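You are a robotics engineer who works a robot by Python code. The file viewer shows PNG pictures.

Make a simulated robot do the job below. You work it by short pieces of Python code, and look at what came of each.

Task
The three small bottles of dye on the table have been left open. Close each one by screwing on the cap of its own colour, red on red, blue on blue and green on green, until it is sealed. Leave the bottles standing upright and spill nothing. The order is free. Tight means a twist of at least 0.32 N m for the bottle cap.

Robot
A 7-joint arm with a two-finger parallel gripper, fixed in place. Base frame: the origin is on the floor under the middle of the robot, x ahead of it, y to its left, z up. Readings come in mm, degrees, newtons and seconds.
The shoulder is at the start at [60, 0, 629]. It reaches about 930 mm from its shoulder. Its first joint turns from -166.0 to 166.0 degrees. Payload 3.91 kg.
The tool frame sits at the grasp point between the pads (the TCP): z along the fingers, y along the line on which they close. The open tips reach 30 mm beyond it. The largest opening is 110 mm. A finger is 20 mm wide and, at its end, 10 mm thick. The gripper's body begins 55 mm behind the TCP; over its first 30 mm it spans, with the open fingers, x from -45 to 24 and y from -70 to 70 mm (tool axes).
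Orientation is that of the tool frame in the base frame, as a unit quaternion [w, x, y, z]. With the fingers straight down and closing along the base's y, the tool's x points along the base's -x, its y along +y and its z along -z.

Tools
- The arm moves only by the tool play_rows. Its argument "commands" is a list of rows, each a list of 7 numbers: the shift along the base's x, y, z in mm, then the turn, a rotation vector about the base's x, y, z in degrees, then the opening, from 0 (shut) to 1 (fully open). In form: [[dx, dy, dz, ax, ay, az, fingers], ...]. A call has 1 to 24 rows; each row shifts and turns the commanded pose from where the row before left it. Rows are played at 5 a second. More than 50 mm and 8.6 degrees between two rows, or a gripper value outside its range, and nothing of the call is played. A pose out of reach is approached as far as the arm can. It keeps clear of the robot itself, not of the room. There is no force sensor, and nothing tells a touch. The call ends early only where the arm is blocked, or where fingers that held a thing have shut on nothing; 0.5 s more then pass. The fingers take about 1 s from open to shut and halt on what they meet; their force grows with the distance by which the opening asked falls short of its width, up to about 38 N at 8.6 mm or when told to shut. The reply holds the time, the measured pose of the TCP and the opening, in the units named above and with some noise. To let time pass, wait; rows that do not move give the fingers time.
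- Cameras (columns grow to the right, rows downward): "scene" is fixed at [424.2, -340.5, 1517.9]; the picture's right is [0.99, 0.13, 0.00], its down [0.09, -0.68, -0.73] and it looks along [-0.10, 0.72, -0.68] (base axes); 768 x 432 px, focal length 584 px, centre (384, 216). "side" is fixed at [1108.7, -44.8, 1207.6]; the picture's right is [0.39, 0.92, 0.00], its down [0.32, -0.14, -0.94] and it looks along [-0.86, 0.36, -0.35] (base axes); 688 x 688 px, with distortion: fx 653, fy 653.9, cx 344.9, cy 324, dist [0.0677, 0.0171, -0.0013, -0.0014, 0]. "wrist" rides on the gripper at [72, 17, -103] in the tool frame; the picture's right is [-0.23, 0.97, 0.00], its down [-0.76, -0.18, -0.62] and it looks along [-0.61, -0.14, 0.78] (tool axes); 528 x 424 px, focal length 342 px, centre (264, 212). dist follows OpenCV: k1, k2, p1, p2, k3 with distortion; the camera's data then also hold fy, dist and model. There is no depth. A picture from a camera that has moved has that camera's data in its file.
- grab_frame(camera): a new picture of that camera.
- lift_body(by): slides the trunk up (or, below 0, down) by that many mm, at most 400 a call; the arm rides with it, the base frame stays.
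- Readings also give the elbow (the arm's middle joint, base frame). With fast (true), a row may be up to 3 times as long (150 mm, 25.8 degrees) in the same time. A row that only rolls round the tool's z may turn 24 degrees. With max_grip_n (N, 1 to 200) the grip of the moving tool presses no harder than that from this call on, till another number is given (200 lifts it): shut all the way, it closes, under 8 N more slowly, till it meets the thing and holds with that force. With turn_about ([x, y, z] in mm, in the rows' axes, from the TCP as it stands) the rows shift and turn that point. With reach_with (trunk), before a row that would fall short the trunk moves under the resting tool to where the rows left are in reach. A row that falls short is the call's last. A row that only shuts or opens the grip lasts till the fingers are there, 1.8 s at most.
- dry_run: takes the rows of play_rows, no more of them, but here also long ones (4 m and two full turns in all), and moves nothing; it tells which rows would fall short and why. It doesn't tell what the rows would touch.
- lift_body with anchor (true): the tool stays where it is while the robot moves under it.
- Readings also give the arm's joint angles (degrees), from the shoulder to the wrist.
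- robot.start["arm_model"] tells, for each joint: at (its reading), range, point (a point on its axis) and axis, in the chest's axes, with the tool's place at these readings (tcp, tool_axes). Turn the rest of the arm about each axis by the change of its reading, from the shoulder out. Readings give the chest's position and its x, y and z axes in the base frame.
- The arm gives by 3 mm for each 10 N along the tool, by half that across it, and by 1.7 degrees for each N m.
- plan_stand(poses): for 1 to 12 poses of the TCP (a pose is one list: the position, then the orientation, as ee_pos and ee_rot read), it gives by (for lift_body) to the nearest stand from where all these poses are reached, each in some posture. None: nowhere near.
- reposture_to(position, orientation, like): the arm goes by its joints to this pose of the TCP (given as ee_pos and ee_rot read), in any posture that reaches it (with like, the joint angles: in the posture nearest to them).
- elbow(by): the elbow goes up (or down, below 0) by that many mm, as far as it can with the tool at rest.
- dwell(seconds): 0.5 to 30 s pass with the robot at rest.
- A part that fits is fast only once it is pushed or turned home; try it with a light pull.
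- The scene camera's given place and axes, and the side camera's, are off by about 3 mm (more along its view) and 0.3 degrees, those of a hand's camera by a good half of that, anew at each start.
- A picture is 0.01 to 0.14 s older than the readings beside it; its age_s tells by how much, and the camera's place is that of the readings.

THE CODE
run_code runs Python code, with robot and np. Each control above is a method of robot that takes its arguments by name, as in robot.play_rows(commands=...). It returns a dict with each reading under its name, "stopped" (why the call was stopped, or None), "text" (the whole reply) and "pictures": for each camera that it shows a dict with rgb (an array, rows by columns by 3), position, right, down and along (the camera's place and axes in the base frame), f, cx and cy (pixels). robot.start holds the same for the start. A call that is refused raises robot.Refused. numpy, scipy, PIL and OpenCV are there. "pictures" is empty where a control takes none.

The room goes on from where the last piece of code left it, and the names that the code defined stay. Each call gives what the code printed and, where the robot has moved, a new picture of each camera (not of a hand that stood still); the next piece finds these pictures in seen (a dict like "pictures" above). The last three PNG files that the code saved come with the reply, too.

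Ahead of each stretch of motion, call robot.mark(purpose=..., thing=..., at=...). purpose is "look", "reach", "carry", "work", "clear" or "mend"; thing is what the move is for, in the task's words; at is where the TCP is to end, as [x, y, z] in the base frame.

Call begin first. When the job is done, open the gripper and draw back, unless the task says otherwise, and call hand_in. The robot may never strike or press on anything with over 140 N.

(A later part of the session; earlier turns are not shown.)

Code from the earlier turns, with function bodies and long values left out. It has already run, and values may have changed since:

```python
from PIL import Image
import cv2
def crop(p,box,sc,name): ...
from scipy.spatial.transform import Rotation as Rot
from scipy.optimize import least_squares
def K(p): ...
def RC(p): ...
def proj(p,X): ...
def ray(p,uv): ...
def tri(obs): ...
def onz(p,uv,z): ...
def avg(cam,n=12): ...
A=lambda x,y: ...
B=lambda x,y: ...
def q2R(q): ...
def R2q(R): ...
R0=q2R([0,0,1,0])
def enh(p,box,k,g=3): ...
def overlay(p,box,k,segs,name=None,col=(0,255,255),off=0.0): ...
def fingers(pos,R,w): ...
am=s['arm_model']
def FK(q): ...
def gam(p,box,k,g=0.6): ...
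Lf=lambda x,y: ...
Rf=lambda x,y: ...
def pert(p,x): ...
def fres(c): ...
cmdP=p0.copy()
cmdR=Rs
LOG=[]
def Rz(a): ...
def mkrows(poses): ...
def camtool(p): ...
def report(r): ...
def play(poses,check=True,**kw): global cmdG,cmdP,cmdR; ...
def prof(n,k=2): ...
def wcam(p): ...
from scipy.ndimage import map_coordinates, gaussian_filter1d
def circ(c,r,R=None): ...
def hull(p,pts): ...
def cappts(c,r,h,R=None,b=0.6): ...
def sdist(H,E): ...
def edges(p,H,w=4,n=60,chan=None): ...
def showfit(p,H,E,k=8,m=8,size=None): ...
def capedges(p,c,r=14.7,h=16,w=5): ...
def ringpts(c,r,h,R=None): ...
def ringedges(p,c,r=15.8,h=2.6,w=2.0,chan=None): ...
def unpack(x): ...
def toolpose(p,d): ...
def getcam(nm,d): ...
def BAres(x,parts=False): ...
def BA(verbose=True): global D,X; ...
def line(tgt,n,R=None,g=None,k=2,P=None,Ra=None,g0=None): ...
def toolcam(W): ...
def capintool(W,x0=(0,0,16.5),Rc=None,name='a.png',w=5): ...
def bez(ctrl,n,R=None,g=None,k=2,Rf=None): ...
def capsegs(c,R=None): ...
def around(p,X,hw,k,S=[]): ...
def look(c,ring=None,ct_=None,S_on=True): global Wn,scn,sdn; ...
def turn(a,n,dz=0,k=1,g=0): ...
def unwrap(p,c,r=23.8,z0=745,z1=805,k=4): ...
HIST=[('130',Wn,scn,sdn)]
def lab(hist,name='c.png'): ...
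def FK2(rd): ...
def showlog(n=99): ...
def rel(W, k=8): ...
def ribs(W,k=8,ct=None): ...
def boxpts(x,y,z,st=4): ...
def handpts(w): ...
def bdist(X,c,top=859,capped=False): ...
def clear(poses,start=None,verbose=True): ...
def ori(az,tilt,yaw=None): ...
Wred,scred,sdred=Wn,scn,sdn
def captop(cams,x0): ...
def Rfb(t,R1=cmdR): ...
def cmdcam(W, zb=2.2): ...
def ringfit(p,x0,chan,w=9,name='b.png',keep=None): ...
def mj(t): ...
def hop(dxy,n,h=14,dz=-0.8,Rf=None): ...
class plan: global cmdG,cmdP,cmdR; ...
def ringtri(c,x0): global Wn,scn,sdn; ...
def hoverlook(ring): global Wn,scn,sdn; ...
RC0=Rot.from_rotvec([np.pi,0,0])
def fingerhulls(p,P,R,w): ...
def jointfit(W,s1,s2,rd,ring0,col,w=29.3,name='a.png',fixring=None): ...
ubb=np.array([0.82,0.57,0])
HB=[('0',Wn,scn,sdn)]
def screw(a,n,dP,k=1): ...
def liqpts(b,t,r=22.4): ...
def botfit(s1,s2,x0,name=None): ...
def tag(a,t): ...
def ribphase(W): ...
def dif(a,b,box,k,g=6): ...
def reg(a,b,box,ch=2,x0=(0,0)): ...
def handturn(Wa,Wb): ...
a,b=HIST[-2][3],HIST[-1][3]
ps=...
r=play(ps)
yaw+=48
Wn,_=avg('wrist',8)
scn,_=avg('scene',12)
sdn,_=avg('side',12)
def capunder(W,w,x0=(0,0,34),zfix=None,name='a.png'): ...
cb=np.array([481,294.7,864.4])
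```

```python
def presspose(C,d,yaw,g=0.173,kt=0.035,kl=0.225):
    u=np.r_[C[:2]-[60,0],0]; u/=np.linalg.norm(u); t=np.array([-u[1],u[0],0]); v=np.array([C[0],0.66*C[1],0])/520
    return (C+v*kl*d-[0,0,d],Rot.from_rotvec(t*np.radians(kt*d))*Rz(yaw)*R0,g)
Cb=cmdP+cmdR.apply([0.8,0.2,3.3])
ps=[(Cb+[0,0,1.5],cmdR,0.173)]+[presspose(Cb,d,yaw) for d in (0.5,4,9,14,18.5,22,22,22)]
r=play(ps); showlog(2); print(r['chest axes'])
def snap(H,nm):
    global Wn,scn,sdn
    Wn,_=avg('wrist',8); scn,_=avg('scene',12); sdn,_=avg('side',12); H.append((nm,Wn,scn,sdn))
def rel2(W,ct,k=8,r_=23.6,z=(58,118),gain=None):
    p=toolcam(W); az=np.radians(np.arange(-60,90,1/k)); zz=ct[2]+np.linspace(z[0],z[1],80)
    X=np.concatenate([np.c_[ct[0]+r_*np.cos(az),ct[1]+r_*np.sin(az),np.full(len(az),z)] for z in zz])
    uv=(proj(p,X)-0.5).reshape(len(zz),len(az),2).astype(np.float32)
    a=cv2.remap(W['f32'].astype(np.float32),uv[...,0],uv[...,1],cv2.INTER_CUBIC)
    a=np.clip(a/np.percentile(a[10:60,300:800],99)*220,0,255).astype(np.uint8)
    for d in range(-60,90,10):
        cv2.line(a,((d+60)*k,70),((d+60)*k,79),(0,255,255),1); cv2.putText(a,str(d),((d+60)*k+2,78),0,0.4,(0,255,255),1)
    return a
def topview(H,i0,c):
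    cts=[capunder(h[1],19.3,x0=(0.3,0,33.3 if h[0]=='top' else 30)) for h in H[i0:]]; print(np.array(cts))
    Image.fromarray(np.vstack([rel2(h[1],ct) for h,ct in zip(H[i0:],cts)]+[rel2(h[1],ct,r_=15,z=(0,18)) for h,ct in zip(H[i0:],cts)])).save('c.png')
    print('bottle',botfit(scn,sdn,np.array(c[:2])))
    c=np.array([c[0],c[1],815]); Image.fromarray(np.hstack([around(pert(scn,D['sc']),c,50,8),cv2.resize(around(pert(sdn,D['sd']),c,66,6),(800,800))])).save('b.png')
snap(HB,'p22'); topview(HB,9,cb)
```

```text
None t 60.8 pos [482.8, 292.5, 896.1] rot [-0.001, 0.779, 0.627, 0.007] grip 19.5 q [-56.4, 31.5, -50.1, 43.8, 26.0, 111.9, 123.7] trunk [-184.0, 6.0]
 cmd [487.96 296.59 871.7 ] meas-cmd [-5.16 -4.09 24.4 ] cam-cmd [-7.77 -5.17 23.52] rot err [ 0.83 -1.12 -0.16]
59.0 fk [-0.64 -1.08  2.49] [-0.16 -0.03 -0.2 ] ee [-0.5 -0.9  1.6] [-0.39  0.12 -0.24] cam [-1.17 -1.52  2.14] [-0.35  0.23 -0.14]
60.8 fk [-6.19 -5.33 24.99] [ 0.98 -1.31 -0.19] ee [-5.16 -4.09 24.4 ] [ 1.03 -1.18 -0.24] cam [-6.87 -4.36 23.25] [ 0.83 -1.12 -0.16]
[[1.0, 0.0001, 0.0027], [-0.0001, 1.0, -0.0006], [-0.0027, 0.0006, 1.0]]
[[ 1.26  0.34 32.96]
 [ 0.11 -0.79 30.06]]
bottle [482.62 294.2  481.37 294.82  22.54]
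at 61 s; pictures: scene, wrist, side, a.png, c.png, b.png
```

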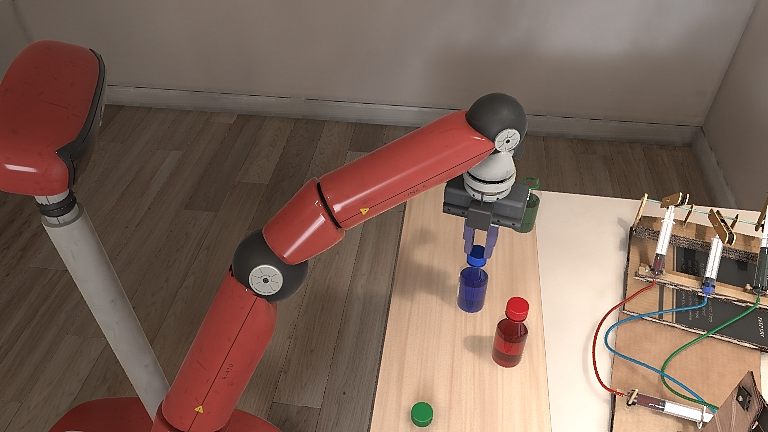

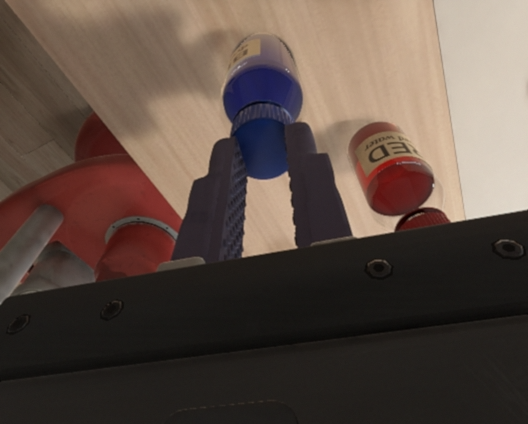

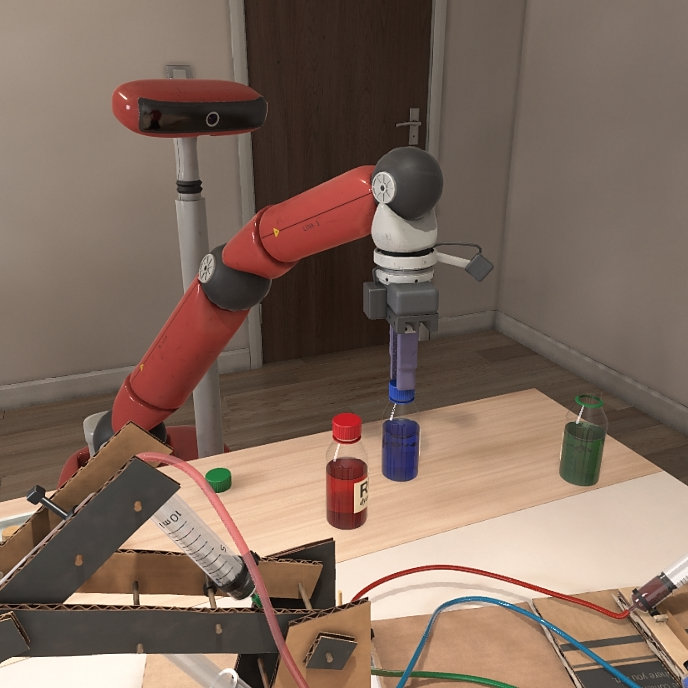

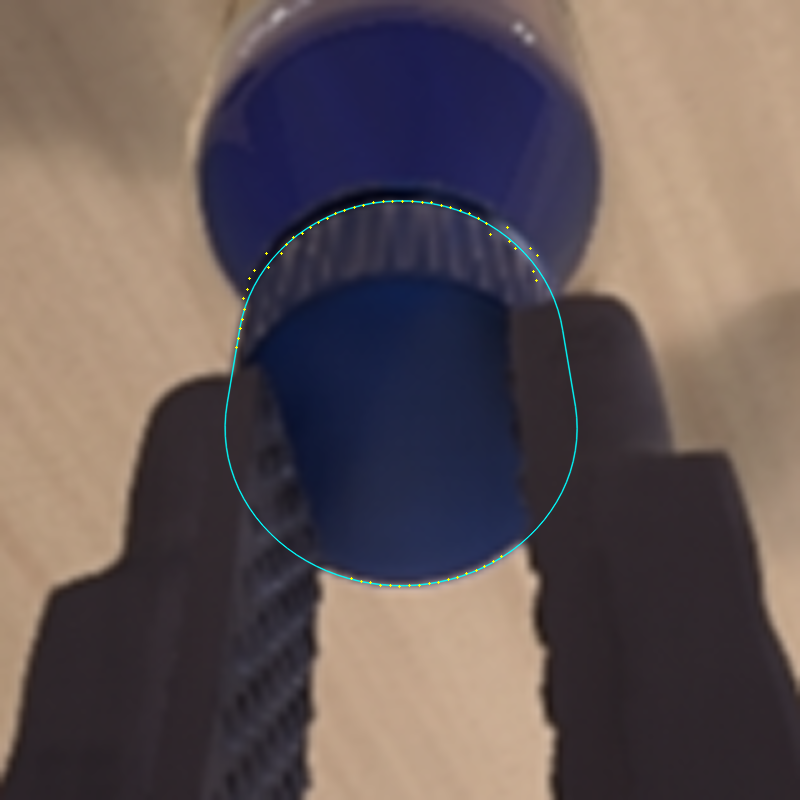

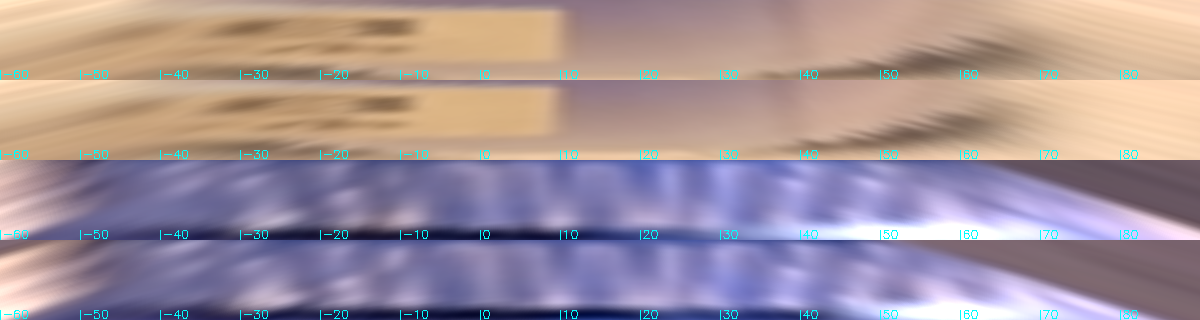

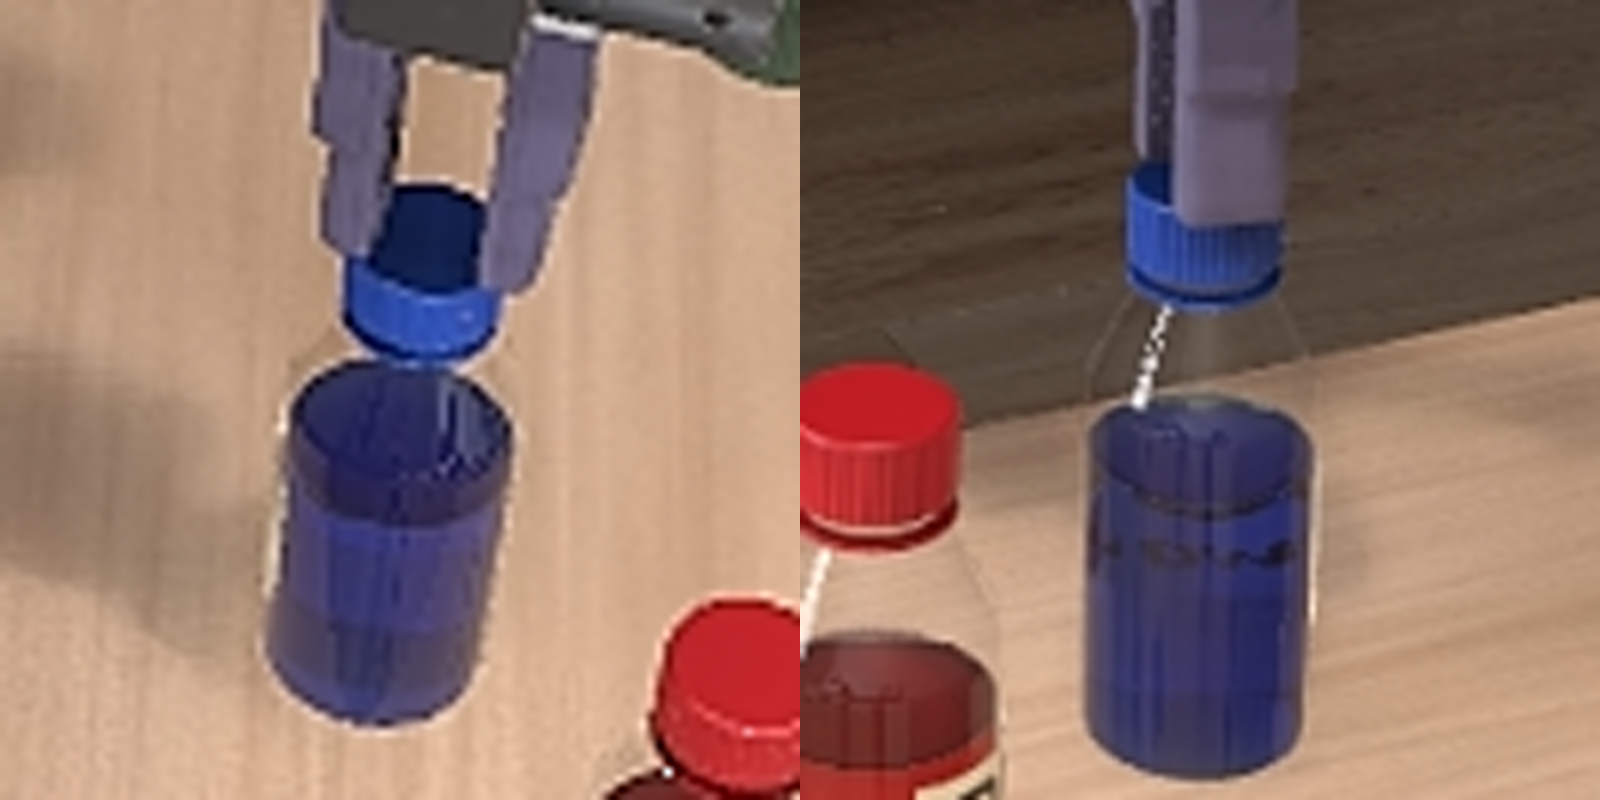

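```python
ps=[presspose(Cb,d,yaw,kt=k) for d,k in ((25,0.05),(28.5,0.062),(31.5,0.072),(34,0.078))]
ps+=[presspose(Cb,34,yaw-a,kt=0.078) for a in (1.5,4,6.5,9,11,12.5,13.5,14,14,14,14)]
r=play(ps); yaw-=14; showlog(3); print(r['chest axes'])
snap(HB,'p34'); topview(HB,9,cb)
```

```text
stopped in row 4: the arm was blocked; the commanded pose is now the measured one t 61.9 pos [484.1, 293.0, 897.5] rot [-0.001, 0.777, 0.63, 0.004] grip 19.4 q [-55.6, 31.6, -49.5, 42.6, 26.1, 113.0, 123.7] trunk [-184.0, 6.0]
 cmd [490.47 297.6  859.7 ] meas-cmd [-6.37 -4.6  37.8 ] cam-cmd [-8.6  -5.89 38.09] rot err [ 2.15 -2.06 14.16]
time_s: 61.9
ee_pos: [484.1, 293.0, 897.5]
ee_rot: [-0.001, 0.777, 0.63, 0.004]
grip_width: 19.4
joint angles: [-55.6, 31.6, -49.5, 42.6, 26.1, 113.0, 123.7]
elbow: [207.1, 160.6, 935.1]
joints allow a turn about the tool's z of: [50.0, -310.0]
trunk travel left (down, up): [-184.0, 6.0]
chest position: [1.0, 2.4, 628.1]
chest axes: [[1.0, -0.0001, -0.0008], [0.0001, 1.0, -0.0026], [0.0008, 0.0026, 1.0]]
stopped in row 4: the arm was blocked; the commanded pose is now the measured one
59.0 fk [-0.64 -1.08  2.49] [-0.16 -0.03 -0.2 ] ee [-0.5 -0.9  1.6] [-0.39  0.12 -0.24] cam [-1.17 -1.52  2.14] [-0.35  0.23 -0.14]
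60.8 fk [-6.19 -5.33 24.99] [ 0.98 -1.31 -0.19] ee [-5.16 -4.09 24.4 ] [ 1.03 -1.18 -0.24] cam [-6.87 -4.36 23.25] [ 0.83 -1.12 -0.16]
61.9 fk [-5.58 -5.13 37.54] [ 2.16 -2.21 14.02] ee [-6.37 -4.6  37.8 ] [ 2.12 -2.31 14.17] cam [-7.7  -5.07 37.81] [ 2.15 -2.06 14.16]
[[1.0, -0.0001, -0.0008], [0.0001, 1.0, -0.0026], [0.0008, 0.0026, 1.0]]
[[ 1.26  0.34 32.96]
 [ 0.11 -0.79 30.06]
 [ 0.16 -1.04 30.28]]
bottle [482.39 294.31 481.93 295.08  22.58]
at 62 s; pictures: scene, wrist, side, a.png, c.png, b.png
```

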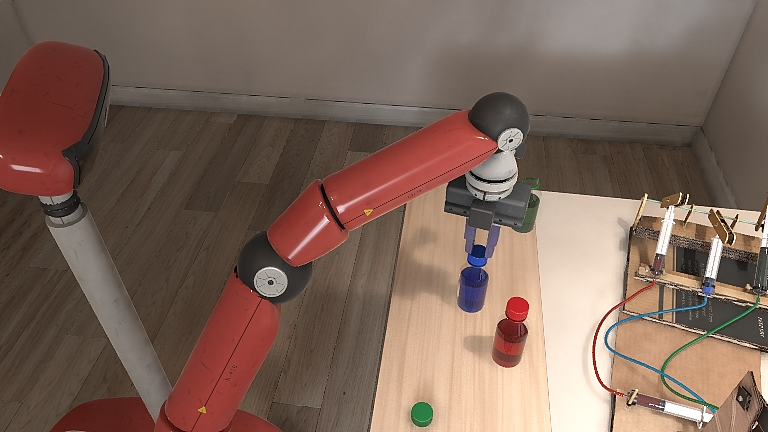

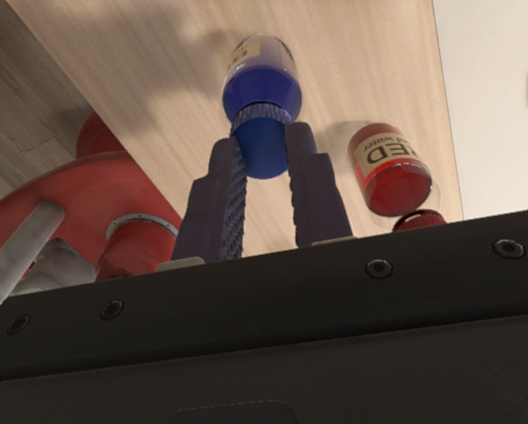

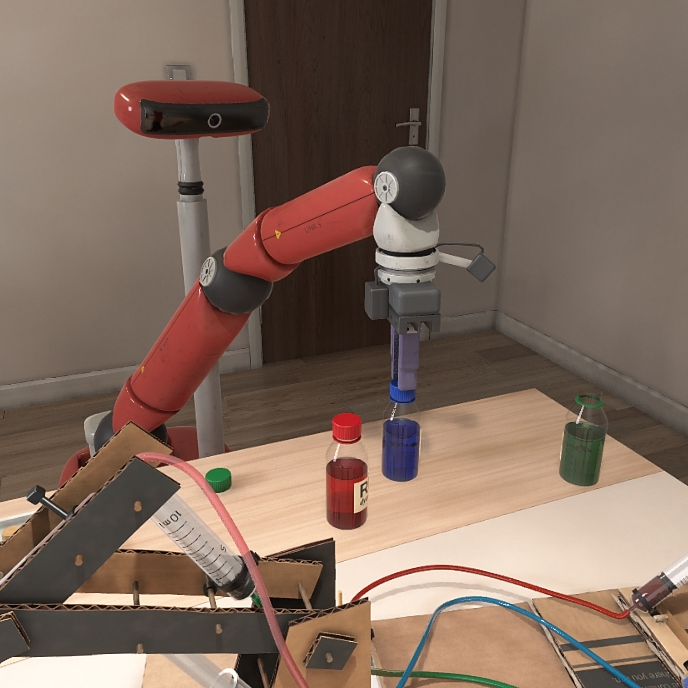

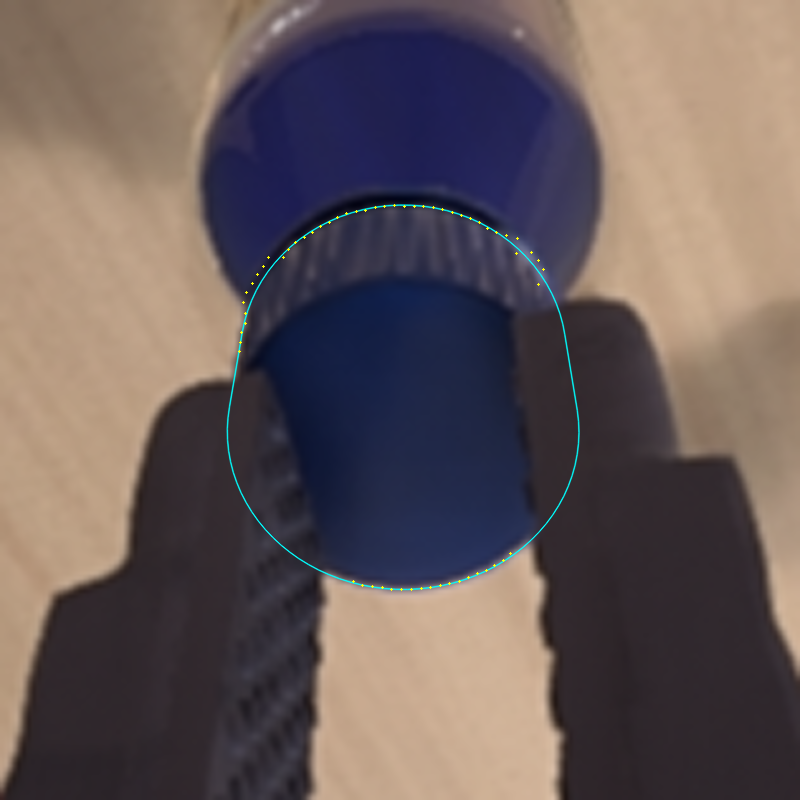

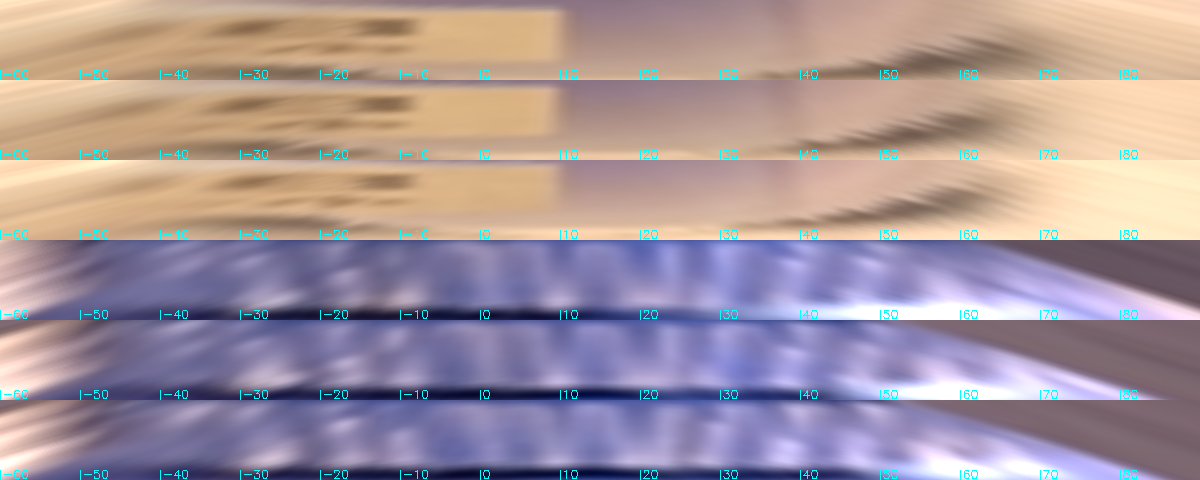

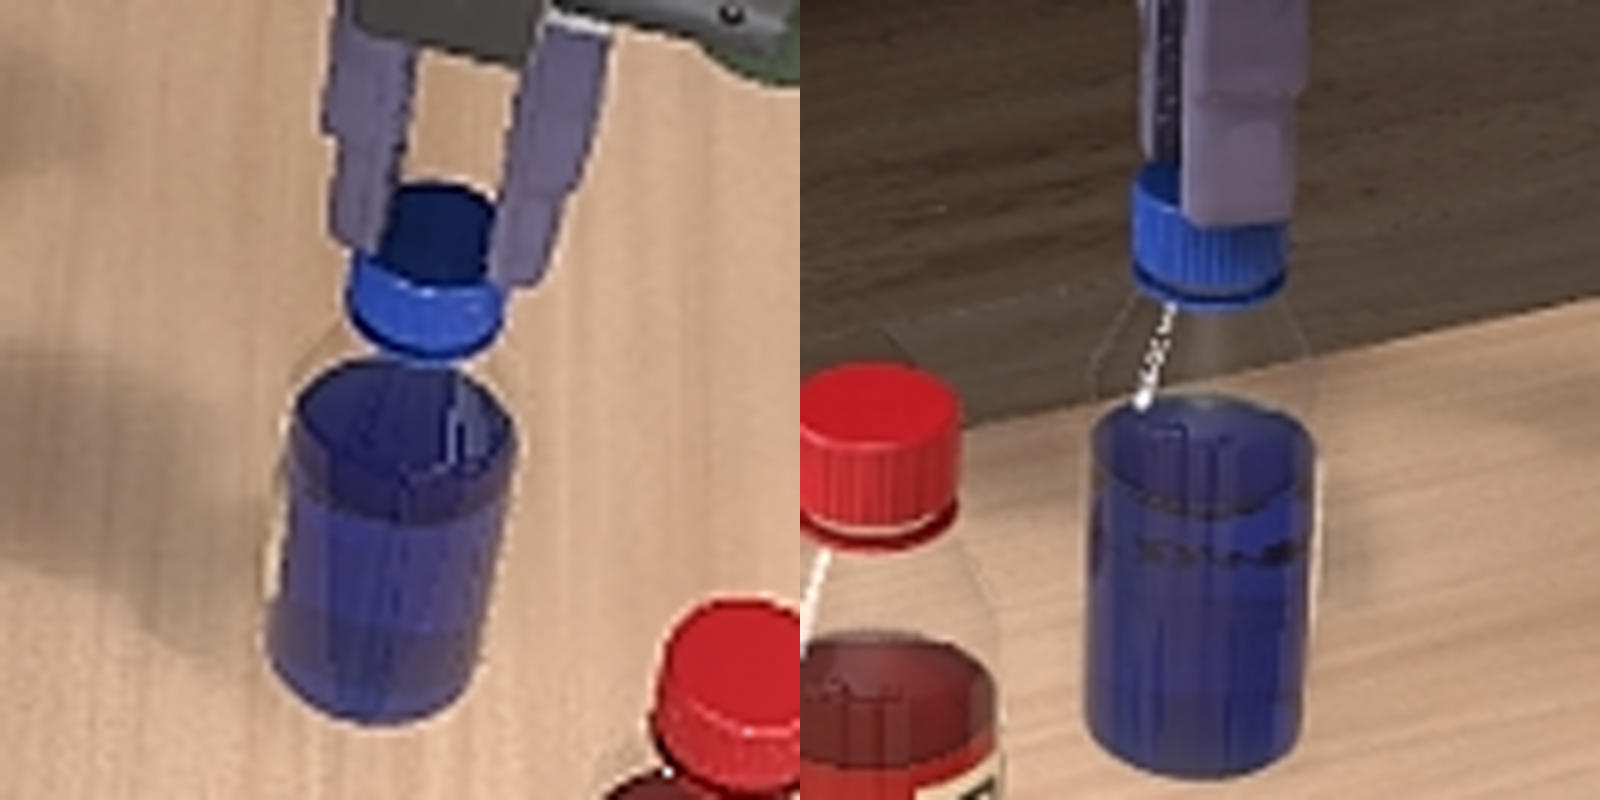

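```python
yaw+=14
rb=r; cmdP=np.array(r['ee_pos'],float); cmdR=q2R(r['ee_rot'])
def kin(q):
    Rt=np.eye(3); t=np.zeros(3); P=[];Ax=[]
    for i in range(7):
        ax=np.array(am['axis'][i]); ax/=np.linalg.norm(ax); pt=np.array(am['point'][i]); P.append(Rt@pt+t); Ax.append(Rt@ax)
        Ri=Rot.from_rotvec(ax*np.radians(q[i]-am['at'][i])).as_matrix(); t=t+Rt@(pt-Ri@pt); Rt=Rt@Ri
    x=Rt@np.array(am['tcp'])+t
    J=np.array([np.r_[np.cross(a,x-p)/1000,a] for a,p in zip(Ax,P)]).T
    return x,Rt@np.array(am['tool_axes']).T,J
def errs(l):
    cP,cR,P,R,rd=l; Pf,Rf_=FK2(rd)
    dp=np.mean([Pf-cP+[0,2.3,-0.7],np.array(rd['ee_pos'])-cP,P+R.apply(D['dl'])-cP+[0.8,0,0]],0)
    dr=np.mean([(X*cR.inv()).as_rotvec() for X in (Rf_,q2R(rd['ee_rot']),R)],0)
    cz=np.array(rd['chest axes'][2]); w=np.array([-cz[1],cz[0],0])
    return dp,dr,w
for l in LOG:
    dp,dr,w=errs(l); cP=l[0]; dp2=dp-np.cross(w,cP-[0,0,250]); dr2=dr-w
    u=np.r_[cP[:2]-[60,0],0]; u/=np.linalg.norm(u); M=np.array([u,[-u[1],u[0],0],[0,0,1]])
    print(l[4]['time_s'],'u,t,z',M@dp2,'rot',np.degrees(M@dr2),'chest',(M@w)[:2]*1e3,'j3',l[4]['joint angles'][2],l[4]['chest position'])
print(kin(LOG[-2][4]['joint angles'])[2]); print(kin(am['at'])[2])
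```

```text
6.0 u,t,z [-1.94  0.09  2.61] rot [-0.04 -0.01 -0.18] chest [-1.2   2.14] j3 -29.8 [0.4, 1.4, 628.2]
7.2 u,t,z [-2.31 -0.11  2.92] rot [ 0.09 -0.   -0.15] chest [-1.23  2.29] j3 -28.7 [1.6, 1.4, 629.4]
7.9 u,t,z [-2.06  0.43  3.54] rot [ 0.05  0.07 -0.15] chest [-1.26  2.06] j3 -28.7 [1.4, 1.3, 629.5]
10.5 u,t,z [-3.01  0.12  4.71] rot [-0.17 -0.03 -0.15] chest [-1.28  3.22] j3 -31.7 [1.3, 1.9, 630.0]
11.7 u,t,z [-3.14 -0.36  6.13] rot [-0.13 -0.18 -0.18] chest [-1.42  2.62] j3 -31.8 [0.9, 1.8, 630.1]
13.7 u,t,z [-2.49 -1.48  6.43] rot [ 0.12 -0.09  0.04] chest [-1.35  2.27] j3 -50.7 [1.7, 1.1, 628.8]
15.5 u,t,z [-2.6  -2.64  7.97] rot [-0.12 -0.46  0.36] chest [-1.55  1.49] j3 -72.9 [1.2, 1.1, 628.8]
16.6 u,t,z [-5.51 -1.93 10.67] rot [-0.22 -0.23  0.23] chest [-1.71  0.59] j3 -71.8 [-0.6, 1.2, 628.8]
18.6 u,t,z [-6.97 -1.26 17.24] rot [-0.12 -0.2   0.69] chest [-1.89 -1.71] j3 -73.6 [-1.4, 0.4, 628.4]
20.0 u,t,z [-6.65 -0.87 22.19] rot [ 0.33 -0.39  1.04] chest [-2.37 -3.68] j3 -74.6 [-0.9, 1.7, 629.7]
22.3 u,t,z [-2.98 -1.71  4.1 ] rot [ 0.11  0.02 -0.26] chest [-1.44  3.  ] j3 -57.1 [1.2, 1.8, 629.1]
24.5 u,t,z [-3.77 -0.75  4.25] rot [ 0.23  0.08 -0.24] chest [-1.53  3.28] j3 -56.6 [0.9, 2.2, 629.1]
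26.0 u,t,z [-3.8  -0.41  3.51] rot [ 0.07 -0.12 -0.25] chest [-1.5  3.5] j3 -56.8 [1.0, 2.3, 628.6]
27.1 u,t,z [-3.76 -0.47  3.41] rot [-0.2  -0.16 -0.26] chest [-1.68  3.26] j3 -56.9 [0.8, 2.3, 628.6]
29.6 u,t,z [-3.09 -0.82  3.37] rot [-0.11 -0.01 -0.17] chest [-1.54  2.52] j3 -62.9 [1.2, 1.4, 628.4]
31.6 u,t,z [-3.91 -1.5   4.43] rot [ 0.19 -0.29 -0.14] chest [-1.53  2.98] j3 -58.3 [1.4, 1.6, 628.3]
35.9 u,t,z [-2.07  0.25  2.85] rot [-0.17 -0.11 -0.19] chest [-1.06  3.47] j3 -3.0 [1.4, 1.8, 628.9]
37.3 u,t,z [-2.5  -0.88  2.89] rot [ 0.2   0.   -0.05] chest [-1.05  3.47] j3 -2.5 [1.5, 1.8, 628.9]
37.9 u,t,z [-2.4  -1.18  2.63] rot [ 0.22  0.08 -0.06] chest [-1.05  3.33] j3 -2.4 [1.4, 1.7, 628.9]
40.5 u,t,z [-2.96 -2.54  3.91] rot [ 0.21  0.01 -0.27] chest [-1.09  3.18] j3 0.4 [1.6, 0.7, 629.3]
41.8 u,t,z [-4.47 -1.   12.86] rot [-0.09 -1.24 -0.34] chest [-1.12  1.02] j3 0.5 [-0.7, 0.3, 629.4]
42.7 u,t,z [-3.16 -0.68  3.02] rot [ 0.17  0.01 -0.25] chest [-1.08  3.18] j3 0.7 [1.3, 0.9, 627.5]
43.7 u,t,z [-3.8  -1.31  3.37] rot [ 0.15  0.03 -0.28] chest [-1.09  3.18] j3 0.7 [1.3, 0.9, 627.7]
44.6 u,t,z [-3.93  0.59  4.32] rot [-0.   -0.02 -0.25] chest [-1.12  2.6 ] j3 -3.5 [1.0, 0.7, 627.7]
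47.6 u,t,z [-4.57 -2.14  8.11] rot [-0.25 -0.05  0.17] chest [-1.55  1.8 ] j3 -43.9 [-0.6, 2.1, 628.7]
49.4 u,t,z [-5.51 -0.27 15.52] rot [ 0.04 -0.    0.5 ] chest [-2.01 -0.8 ] j3 -50.8 [-0.9, 0.4, 628.5]
50.5 u,t,z [-5.83  0.07 16.56] rot [ 0.14 -0.2   0.4 ] chest [-2.04 -1.02] j3 -52.8 [-1.0, 0.3, 628.5]
52.5 u,t,z [-6.11  0.34 21.29] rot [ 0.36 -0.75  0.72] chest [-2.34 -2.15] j3 -59.0 [-1.3, 0.4, 628.6]
53.7 u,t,z [-5.27 -0.31 23.25] rot [ 0.25 -0.69  0.95] chest [-2.57 -2.84] j3 -60.6 [-1.7, 0.3, 628.7]
54.5 u,t,z [-4.92 -0.97 23.73] rot [ 0.39 -0.79  0.01] chest [-2.6  -3.06] j3 -60.5 [-1.8, -0.2, 629.4]
55.5 u,t,z [-5.03 -0.5  23.07] rot [ 0.21 -0.99  0.69] chest [-2.43 -2.46] j3 -61.6 [-1.4, -0.1, 629.4]
56.1 u,t,z [-5.51 -0.08 23.15] rot [ 0.22 -0.96  0.24] chest [-2.43 -2.46] j3 -61.7 [-1.3, -0.1, 629.4]
59.0 u,t,z [-2.76 -0.94  3.64] rot [-0.11  0.07 -0.19] chest [-1.38  3.27] j3 -50.3 [1.7, 3.0, 628.7]
60.8 u,t,z [-5.79 -1.1  22.84] rot [ 0.21 -1.42 -0.2 ] chest [-2.03 -1.88] j3 -50.1 [-2.3, 0.4, 629.1]
61.9 u,t,z [-8.84 -0.88 38.65] rot [ 0.61 -3.15 14.12] chest [-1.68  2.14] j3 -49.5 [1.0, 2.4, 628.1]
[[ 0.29  0.15 -0.13  0.01 -0.07 -0.19 -0.  ]
 [-0.43  0.22  0.29 -0.12  0.18 -0.07 -0.  ]
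 [-0.   -0.48 -0.1  -0.28  0.   -0.   -0.  ]
 [ 0.   -0.83  0.29 -0.17  0.86 -0.36  0.01]
 [ 0.    0.55  0.43  0.9   0.33  0.93  0.01]
 [-1.    0.    0.85 -0.4   0.38  0.01 -1.  ]]
[[ 0.23  0.1  -0.27 -0.03 -0.15 -0.12  0.  ]
 [-0.18  0.33  0.19 -0.02  0.11 -0.17 -0.  ]
 [-0.   -0.28  0.01 -0.3   0.   -0.   -0.  ]
 [ 0.   -0.95 -0.04 -0.83  0.52 -0.83  0.  ]
 [ 0.    0.3  -0.13  0.55  0.75  0.56  0.  ]
 [-1.    0.    0.99  0.04  0.4   0.   -1.  ]]
at 62 s; pictures: none, as the robot has not moved
```

```python
print([(h[0],h[1]['age_s'],h[2]['age_s'],h[3]['age_s']) for h in HB])
for i in range(3,len(HB)-1):
    a,b=HB[i],HB[i+1]
    best=min((reg(a[3],b[3],(392,441,410,448),x0=(x,0)) for x in (-1,0,1,2,3,4,5,6,7)),key=lambda v:v[1])
    print(a[0],'->',b[0],'text',best[0][:2],round(best[1],1),'bottle',reg(a[3],b[3],(379,452,385,470),0)[0][0].round(2),reg(a[3],b[3],(415,458,421,472),0)[0][0].round(2),
      'finger',reg(a[3],b[3],(380,375,390,398),0)[0][0].round(2),reg(a[3],b[3],(398,382,407,392),0)[0][0].round(2),'cam yaw',np.degrees((camtool(b[1])[1]*camtool(a[1])[1].inv()).as_rotvec())[2].round(2))
def en(p,box,k):
    a=p['f32'][box[1]:box[3],box[0]:box[2],2]; return cv2.resize(np.clip((a-40)*4,0,255).astype(np.uint8),None,fx=k,fy=k//2,interpolation=cv2.INTER_CUBIC)
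Image.fromarray(np.vstack([en(h[3],(378,434,424,452),20) for h in HB[3:]])).save('a.png')
for i in range(3):
    f=robot.grab_frame(camera='side'); print(f['pictures']['side']['age_s'])
```

```text
[('0', 0.024, 0.094, 0.097), ('240', 0.028, 0.097, 0.101), ('285', 0.046, 0.049, 0.053), ('297', 0.048, 0.084, 0.088), ('317', 0.017, 0.086, 0.09), ('327', 0.035, 0.071, 0.075), ('relax', 0.036, 0.072, 0.076), ('332', 0.02, 0.09, 0.094), ('332d', 0.021, 0.091, 0.094), ('top', 0.024, 0.061, 0.065), ('p22', 0.043, 0.046, 0.05), ('p34', 0.015, 0.051, 0.055)]
297 -> 317 text [7.34 8.73] 8.9 bottle 1.65 1.68 finger -10.28 -8.09 cam yaw -19.73
317 -> 327 text [3.11 0.41] 4.7 bottle 0.29 0.3 finger -2.33 -2.49 cam yaw -9.77
327 -> relax text [0.18 0.06] 1.0 bottle 0.01 -0.01 finger 0.25 0.35 cam yaw 0.51
relax -> 332 text [-0.58  0.23] 7.8 bottle 0.28 0.38 finger -1.46 -1.57 cam yaw -5.96
332 -> 332d text [0.71 0.  ] 2.3 bottle 0.01 0.0 finger -0.04 -0.18 cam yaw -0.36
332d -> top text [ 0.22 -0.07] 1.6 bottle 0.09 0.09 finger -5.63 4.65 cam yaw 47.57
top -> p22 text [-0.21 -0.02] 2.0 bottle -0.24 -0.21 finger -0.81 0.51 cam yaw -0.02
p22 -> p34 text [-0.16  0.04] 2.9 bottle 0.06 0.02 finger 0.68 1.22 cam yaw 0.33
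0.055
0.055
0.055
at 62 s; pictures: a.png
```

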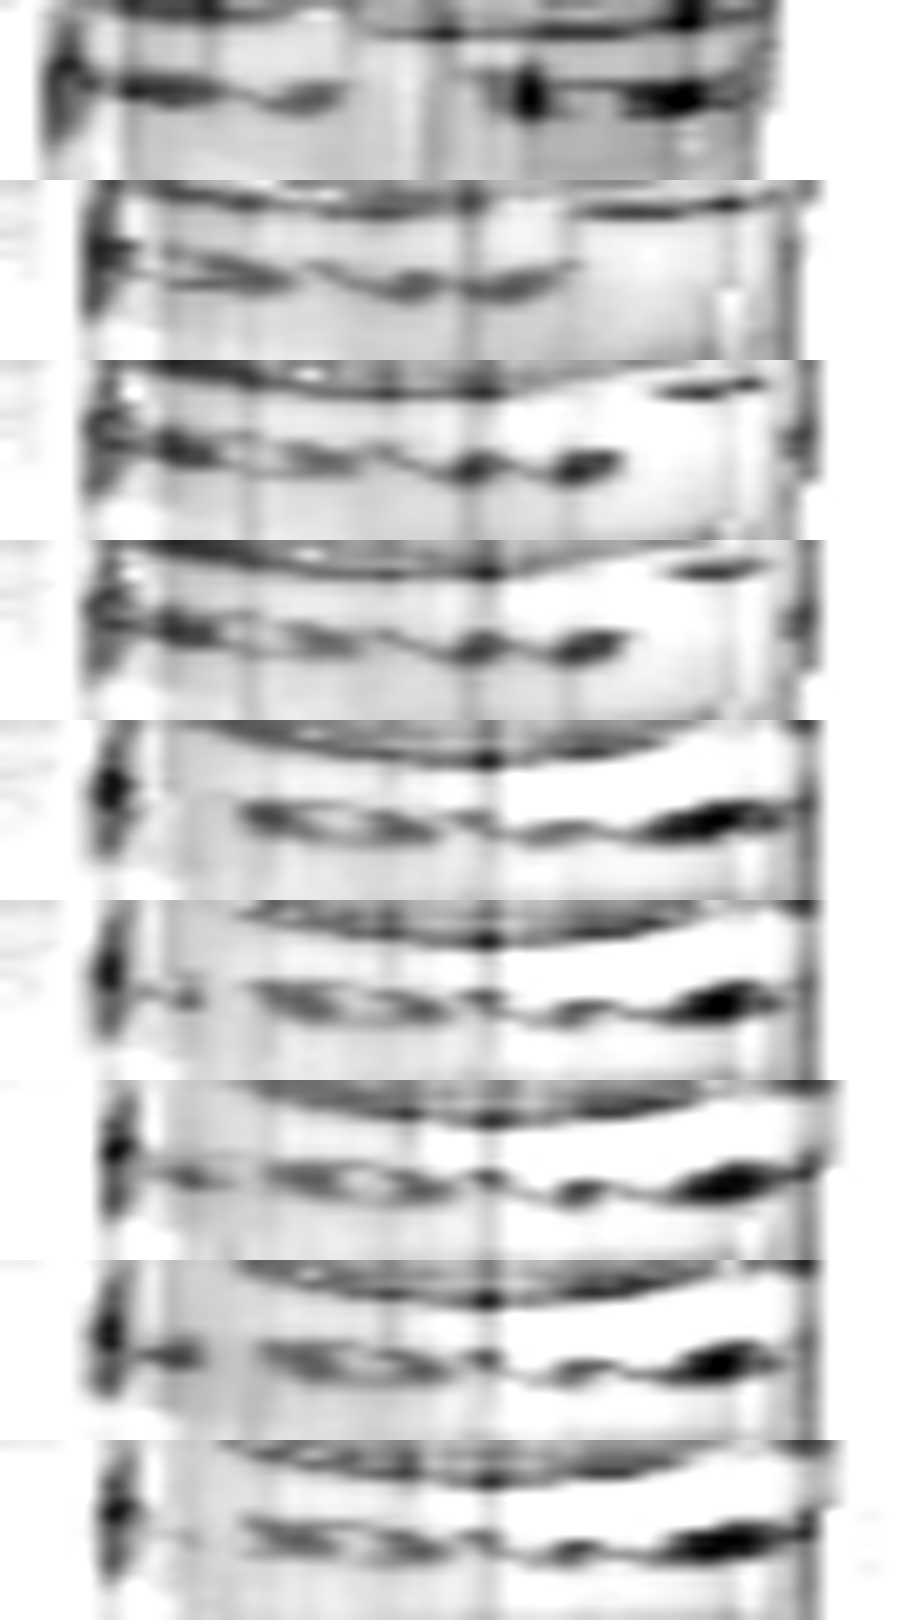

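```python
cmdR=Rot.concatenate([LOG[-1][3],q2R(rb['ee_rot']),FK2(rb)[1]]).mean()
print(np.degrees((cmdR*(Rz(yaw)*R0).inv()).as_rotvec()))
Cb=cmdP+[0,0,2.5]-ubb*1.5
pp=lambda C,d,y:presspose(C,d,y,kt=0.06,kl=0.275)
ps=[pp(Cb,d,yaw-a) for d,a in ((6,0),(11,0),(16,0),(20,0),(23,1),(25,3.5),(26.5,7),(27,11),(27,15),(27,18),(27,19))]
robot.mark(purpose='work',thing='blue cap',at=[482,295,894])
r=play(ps); yaw-=19; showlog(1); print(r['chest axes'])
snap(HB,'p27'); topview(HB,10,cb)
Image.fromarray(np.vstack([en(h[3],(378,434,424,452),20) for h in HB[10:]])).save('a.png')
```

```text
[ 0.39 -0.17  0.12]
None t 64.3 pos [484.1, 291.5, 895.9] rot [0.001, 0.866, 0.501, -0.001] grip 19.4 q [-55.4, 33.4, -51.8, 41.2, 28.2, 114.2, 140.7] trunk [-184.0, 6.0]
 cmd [489.76 294.9  873.  ] meas-cmd [-5.66 -3.4  22.9 ] cam-cmd [-7.05 -3.51 21.23] rot err [ 0.77 -0.99  1.29]
64.3 fk [-5.2  -3.19 23.36] [ 0.89 -1.21  1.32] ee [-5.66 -3.4  22.9 ] [ 0.78 -1.28  1.2 ] cam [-5.95 -3.01 20.94] [ 0.77 -0.99  1.29]
[[1.0, -0.0001, 0.0038], [0.0001, 1.0, 0.0001], [-0.0038, -0.0001, 1.0]]
[[ 0.11 -0.79 30.06]
 [ 0.16 -1.04 30.28]
 [ 0.12 -1.02 29.98]]
bottle [483.68 293.45 482.86 294.08  22.55]
at 64 s; pictures: scene, wrist, side, c.png, b.png, a.png
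```

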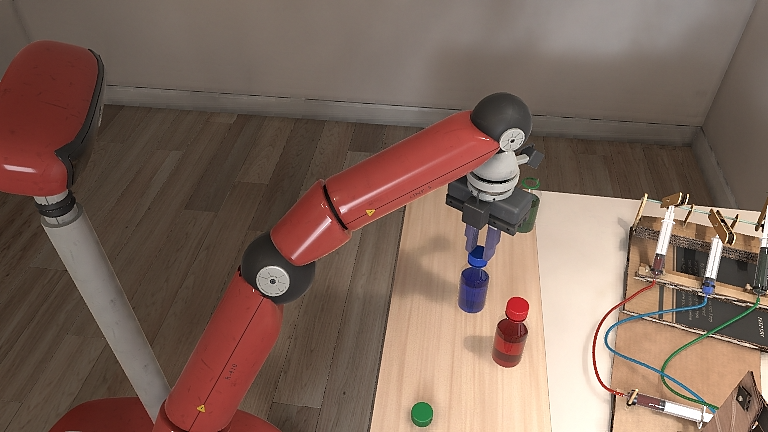

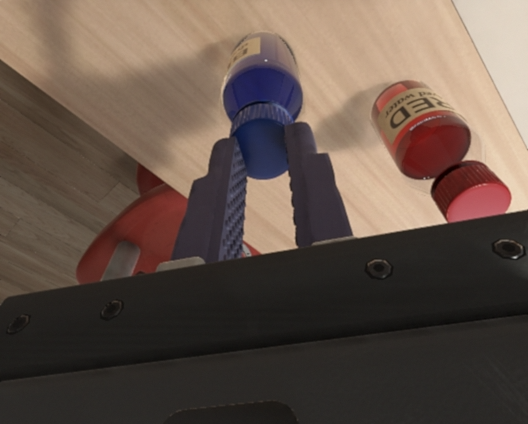

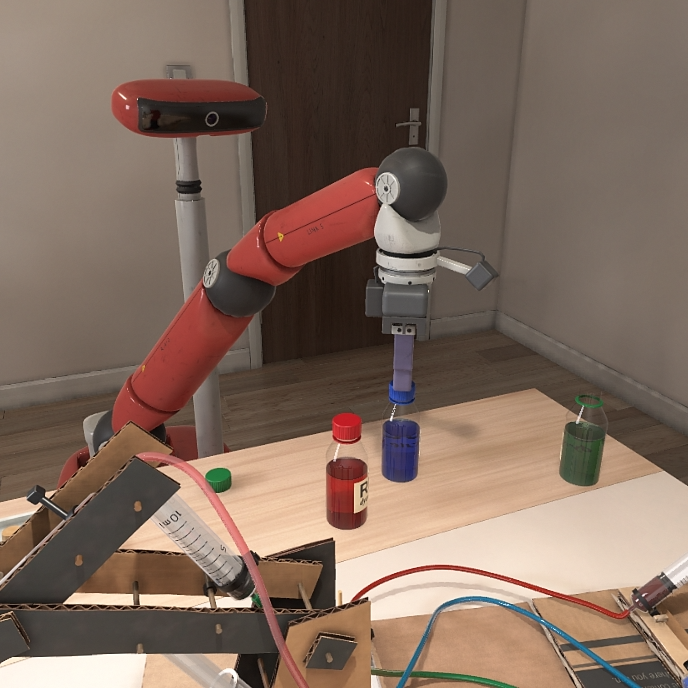

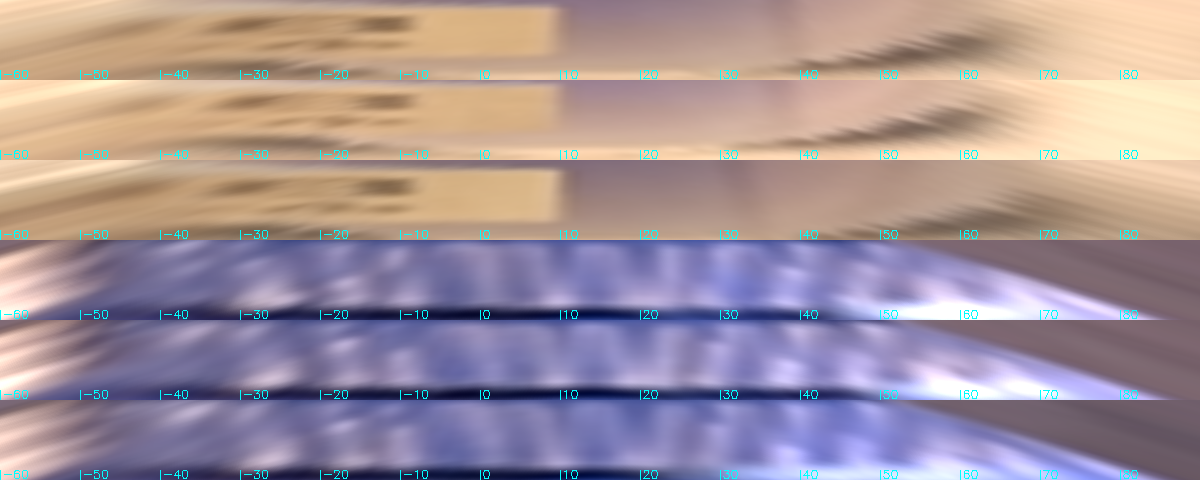

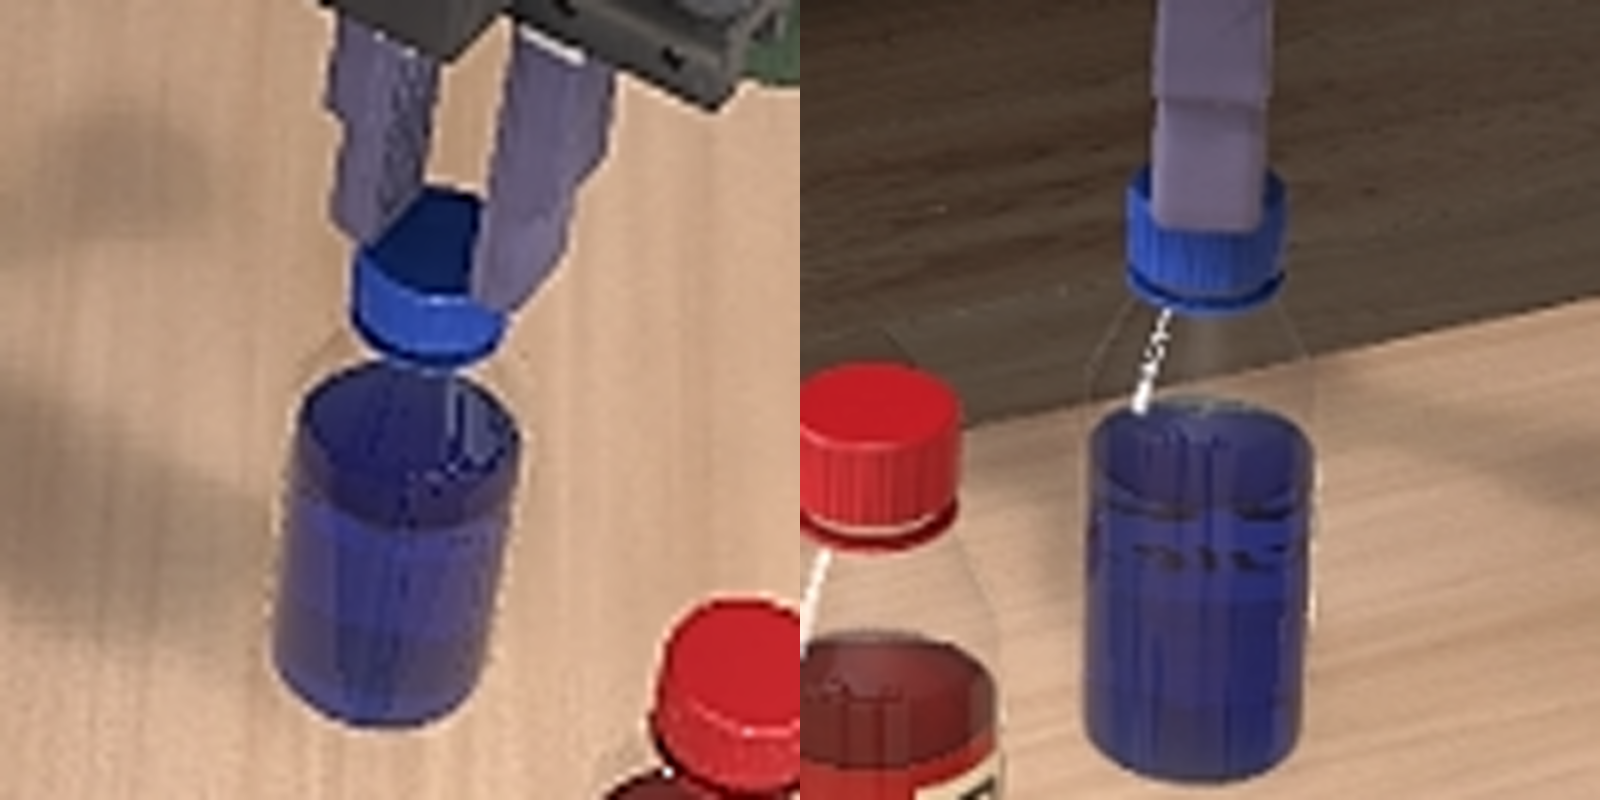

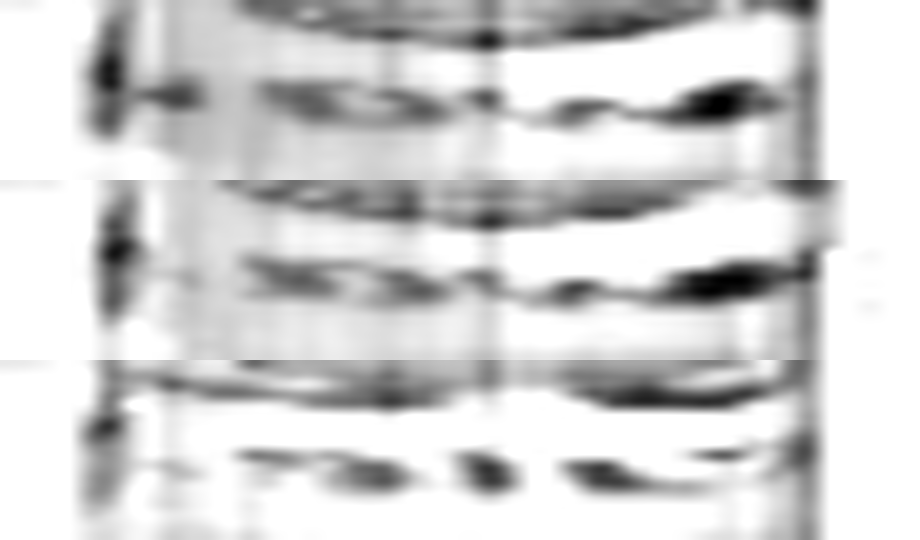

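```python
r=robot.dwell(seconds=0.5); report(r); showlog(2); print(r['chest axes'])
snap(HB,'p27d')
a,b=HB[-2],HB[-1]
print(a[1]['age_s'],a[3]['age_s'],'text',reg(a[3],b[3],(392,441,410,449),x0=(1,0)),'hand',handturn(a[1],b[1]))
for i in (10,11,12): print(HB[i][0],'->',HB[i+1][0],'label px',reg(HB[i][1],HB[i+1][1],(243,42,265,55),0))
```

```text
None t 64.8 pos [484.2, 291.4, 895.9] rot [0.001, 0.867, 0.499, -0.002] grip 19.4 q [-55.3, 33.4, -51.9, 41.2, 28.2, 114.2, 141.0] trunk [-184.0, 6.0]
 cmd [489.76 294.9  873.  ] meas-cmd [-5.56 -3.5  22.9 ] cam-cmd [-6.87 -3.31 23.08] rot err [ 0.72 -0.99  0.97]
64.3 fk [-5.2  -3.19 23.36] [ 0.89 -1.21  1.32] ee [-5.66 -3.4  22.9 ] [ 0.78 -1.28  1.2 ] cam [-5.95 -3.01 20.94] [ 0.77 -0.99  1.29]
64.8 fk [-4.32 -4.39 23.32] [ 0.85 -1.25  0.83] ee [-5.56 -3.5  22.9 ] [ 0.72 -1.18  0.95] cam [-5.76 -2.81 22.8 ] [ 0.72 -0.99  0.97]
[[1.0, -0.0001, 0.0036], [0.0001, 1.0, 0.0], [-0.0036, 0.0, 1.0]]
0.031 0.104 text (array([ 0.57,  0.04, -1.4 ]), np.float64(2.484902080651016)) hand [ 0.34 -0.29]
p22 -> p34 label px (array([-0.42,  0.96, -6.07]), np.float64(5.652070689367198))
p34 -> p27 label px (array([ 0.27, -2.23, 21.21]), np.float64(10.92621820877965))
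p27 -> p27d label px (array([ 0.07, -0.07, -6.69]), np.float64(1.1141313703063913))
at 65 s; pictures: scene, wrist, side
```

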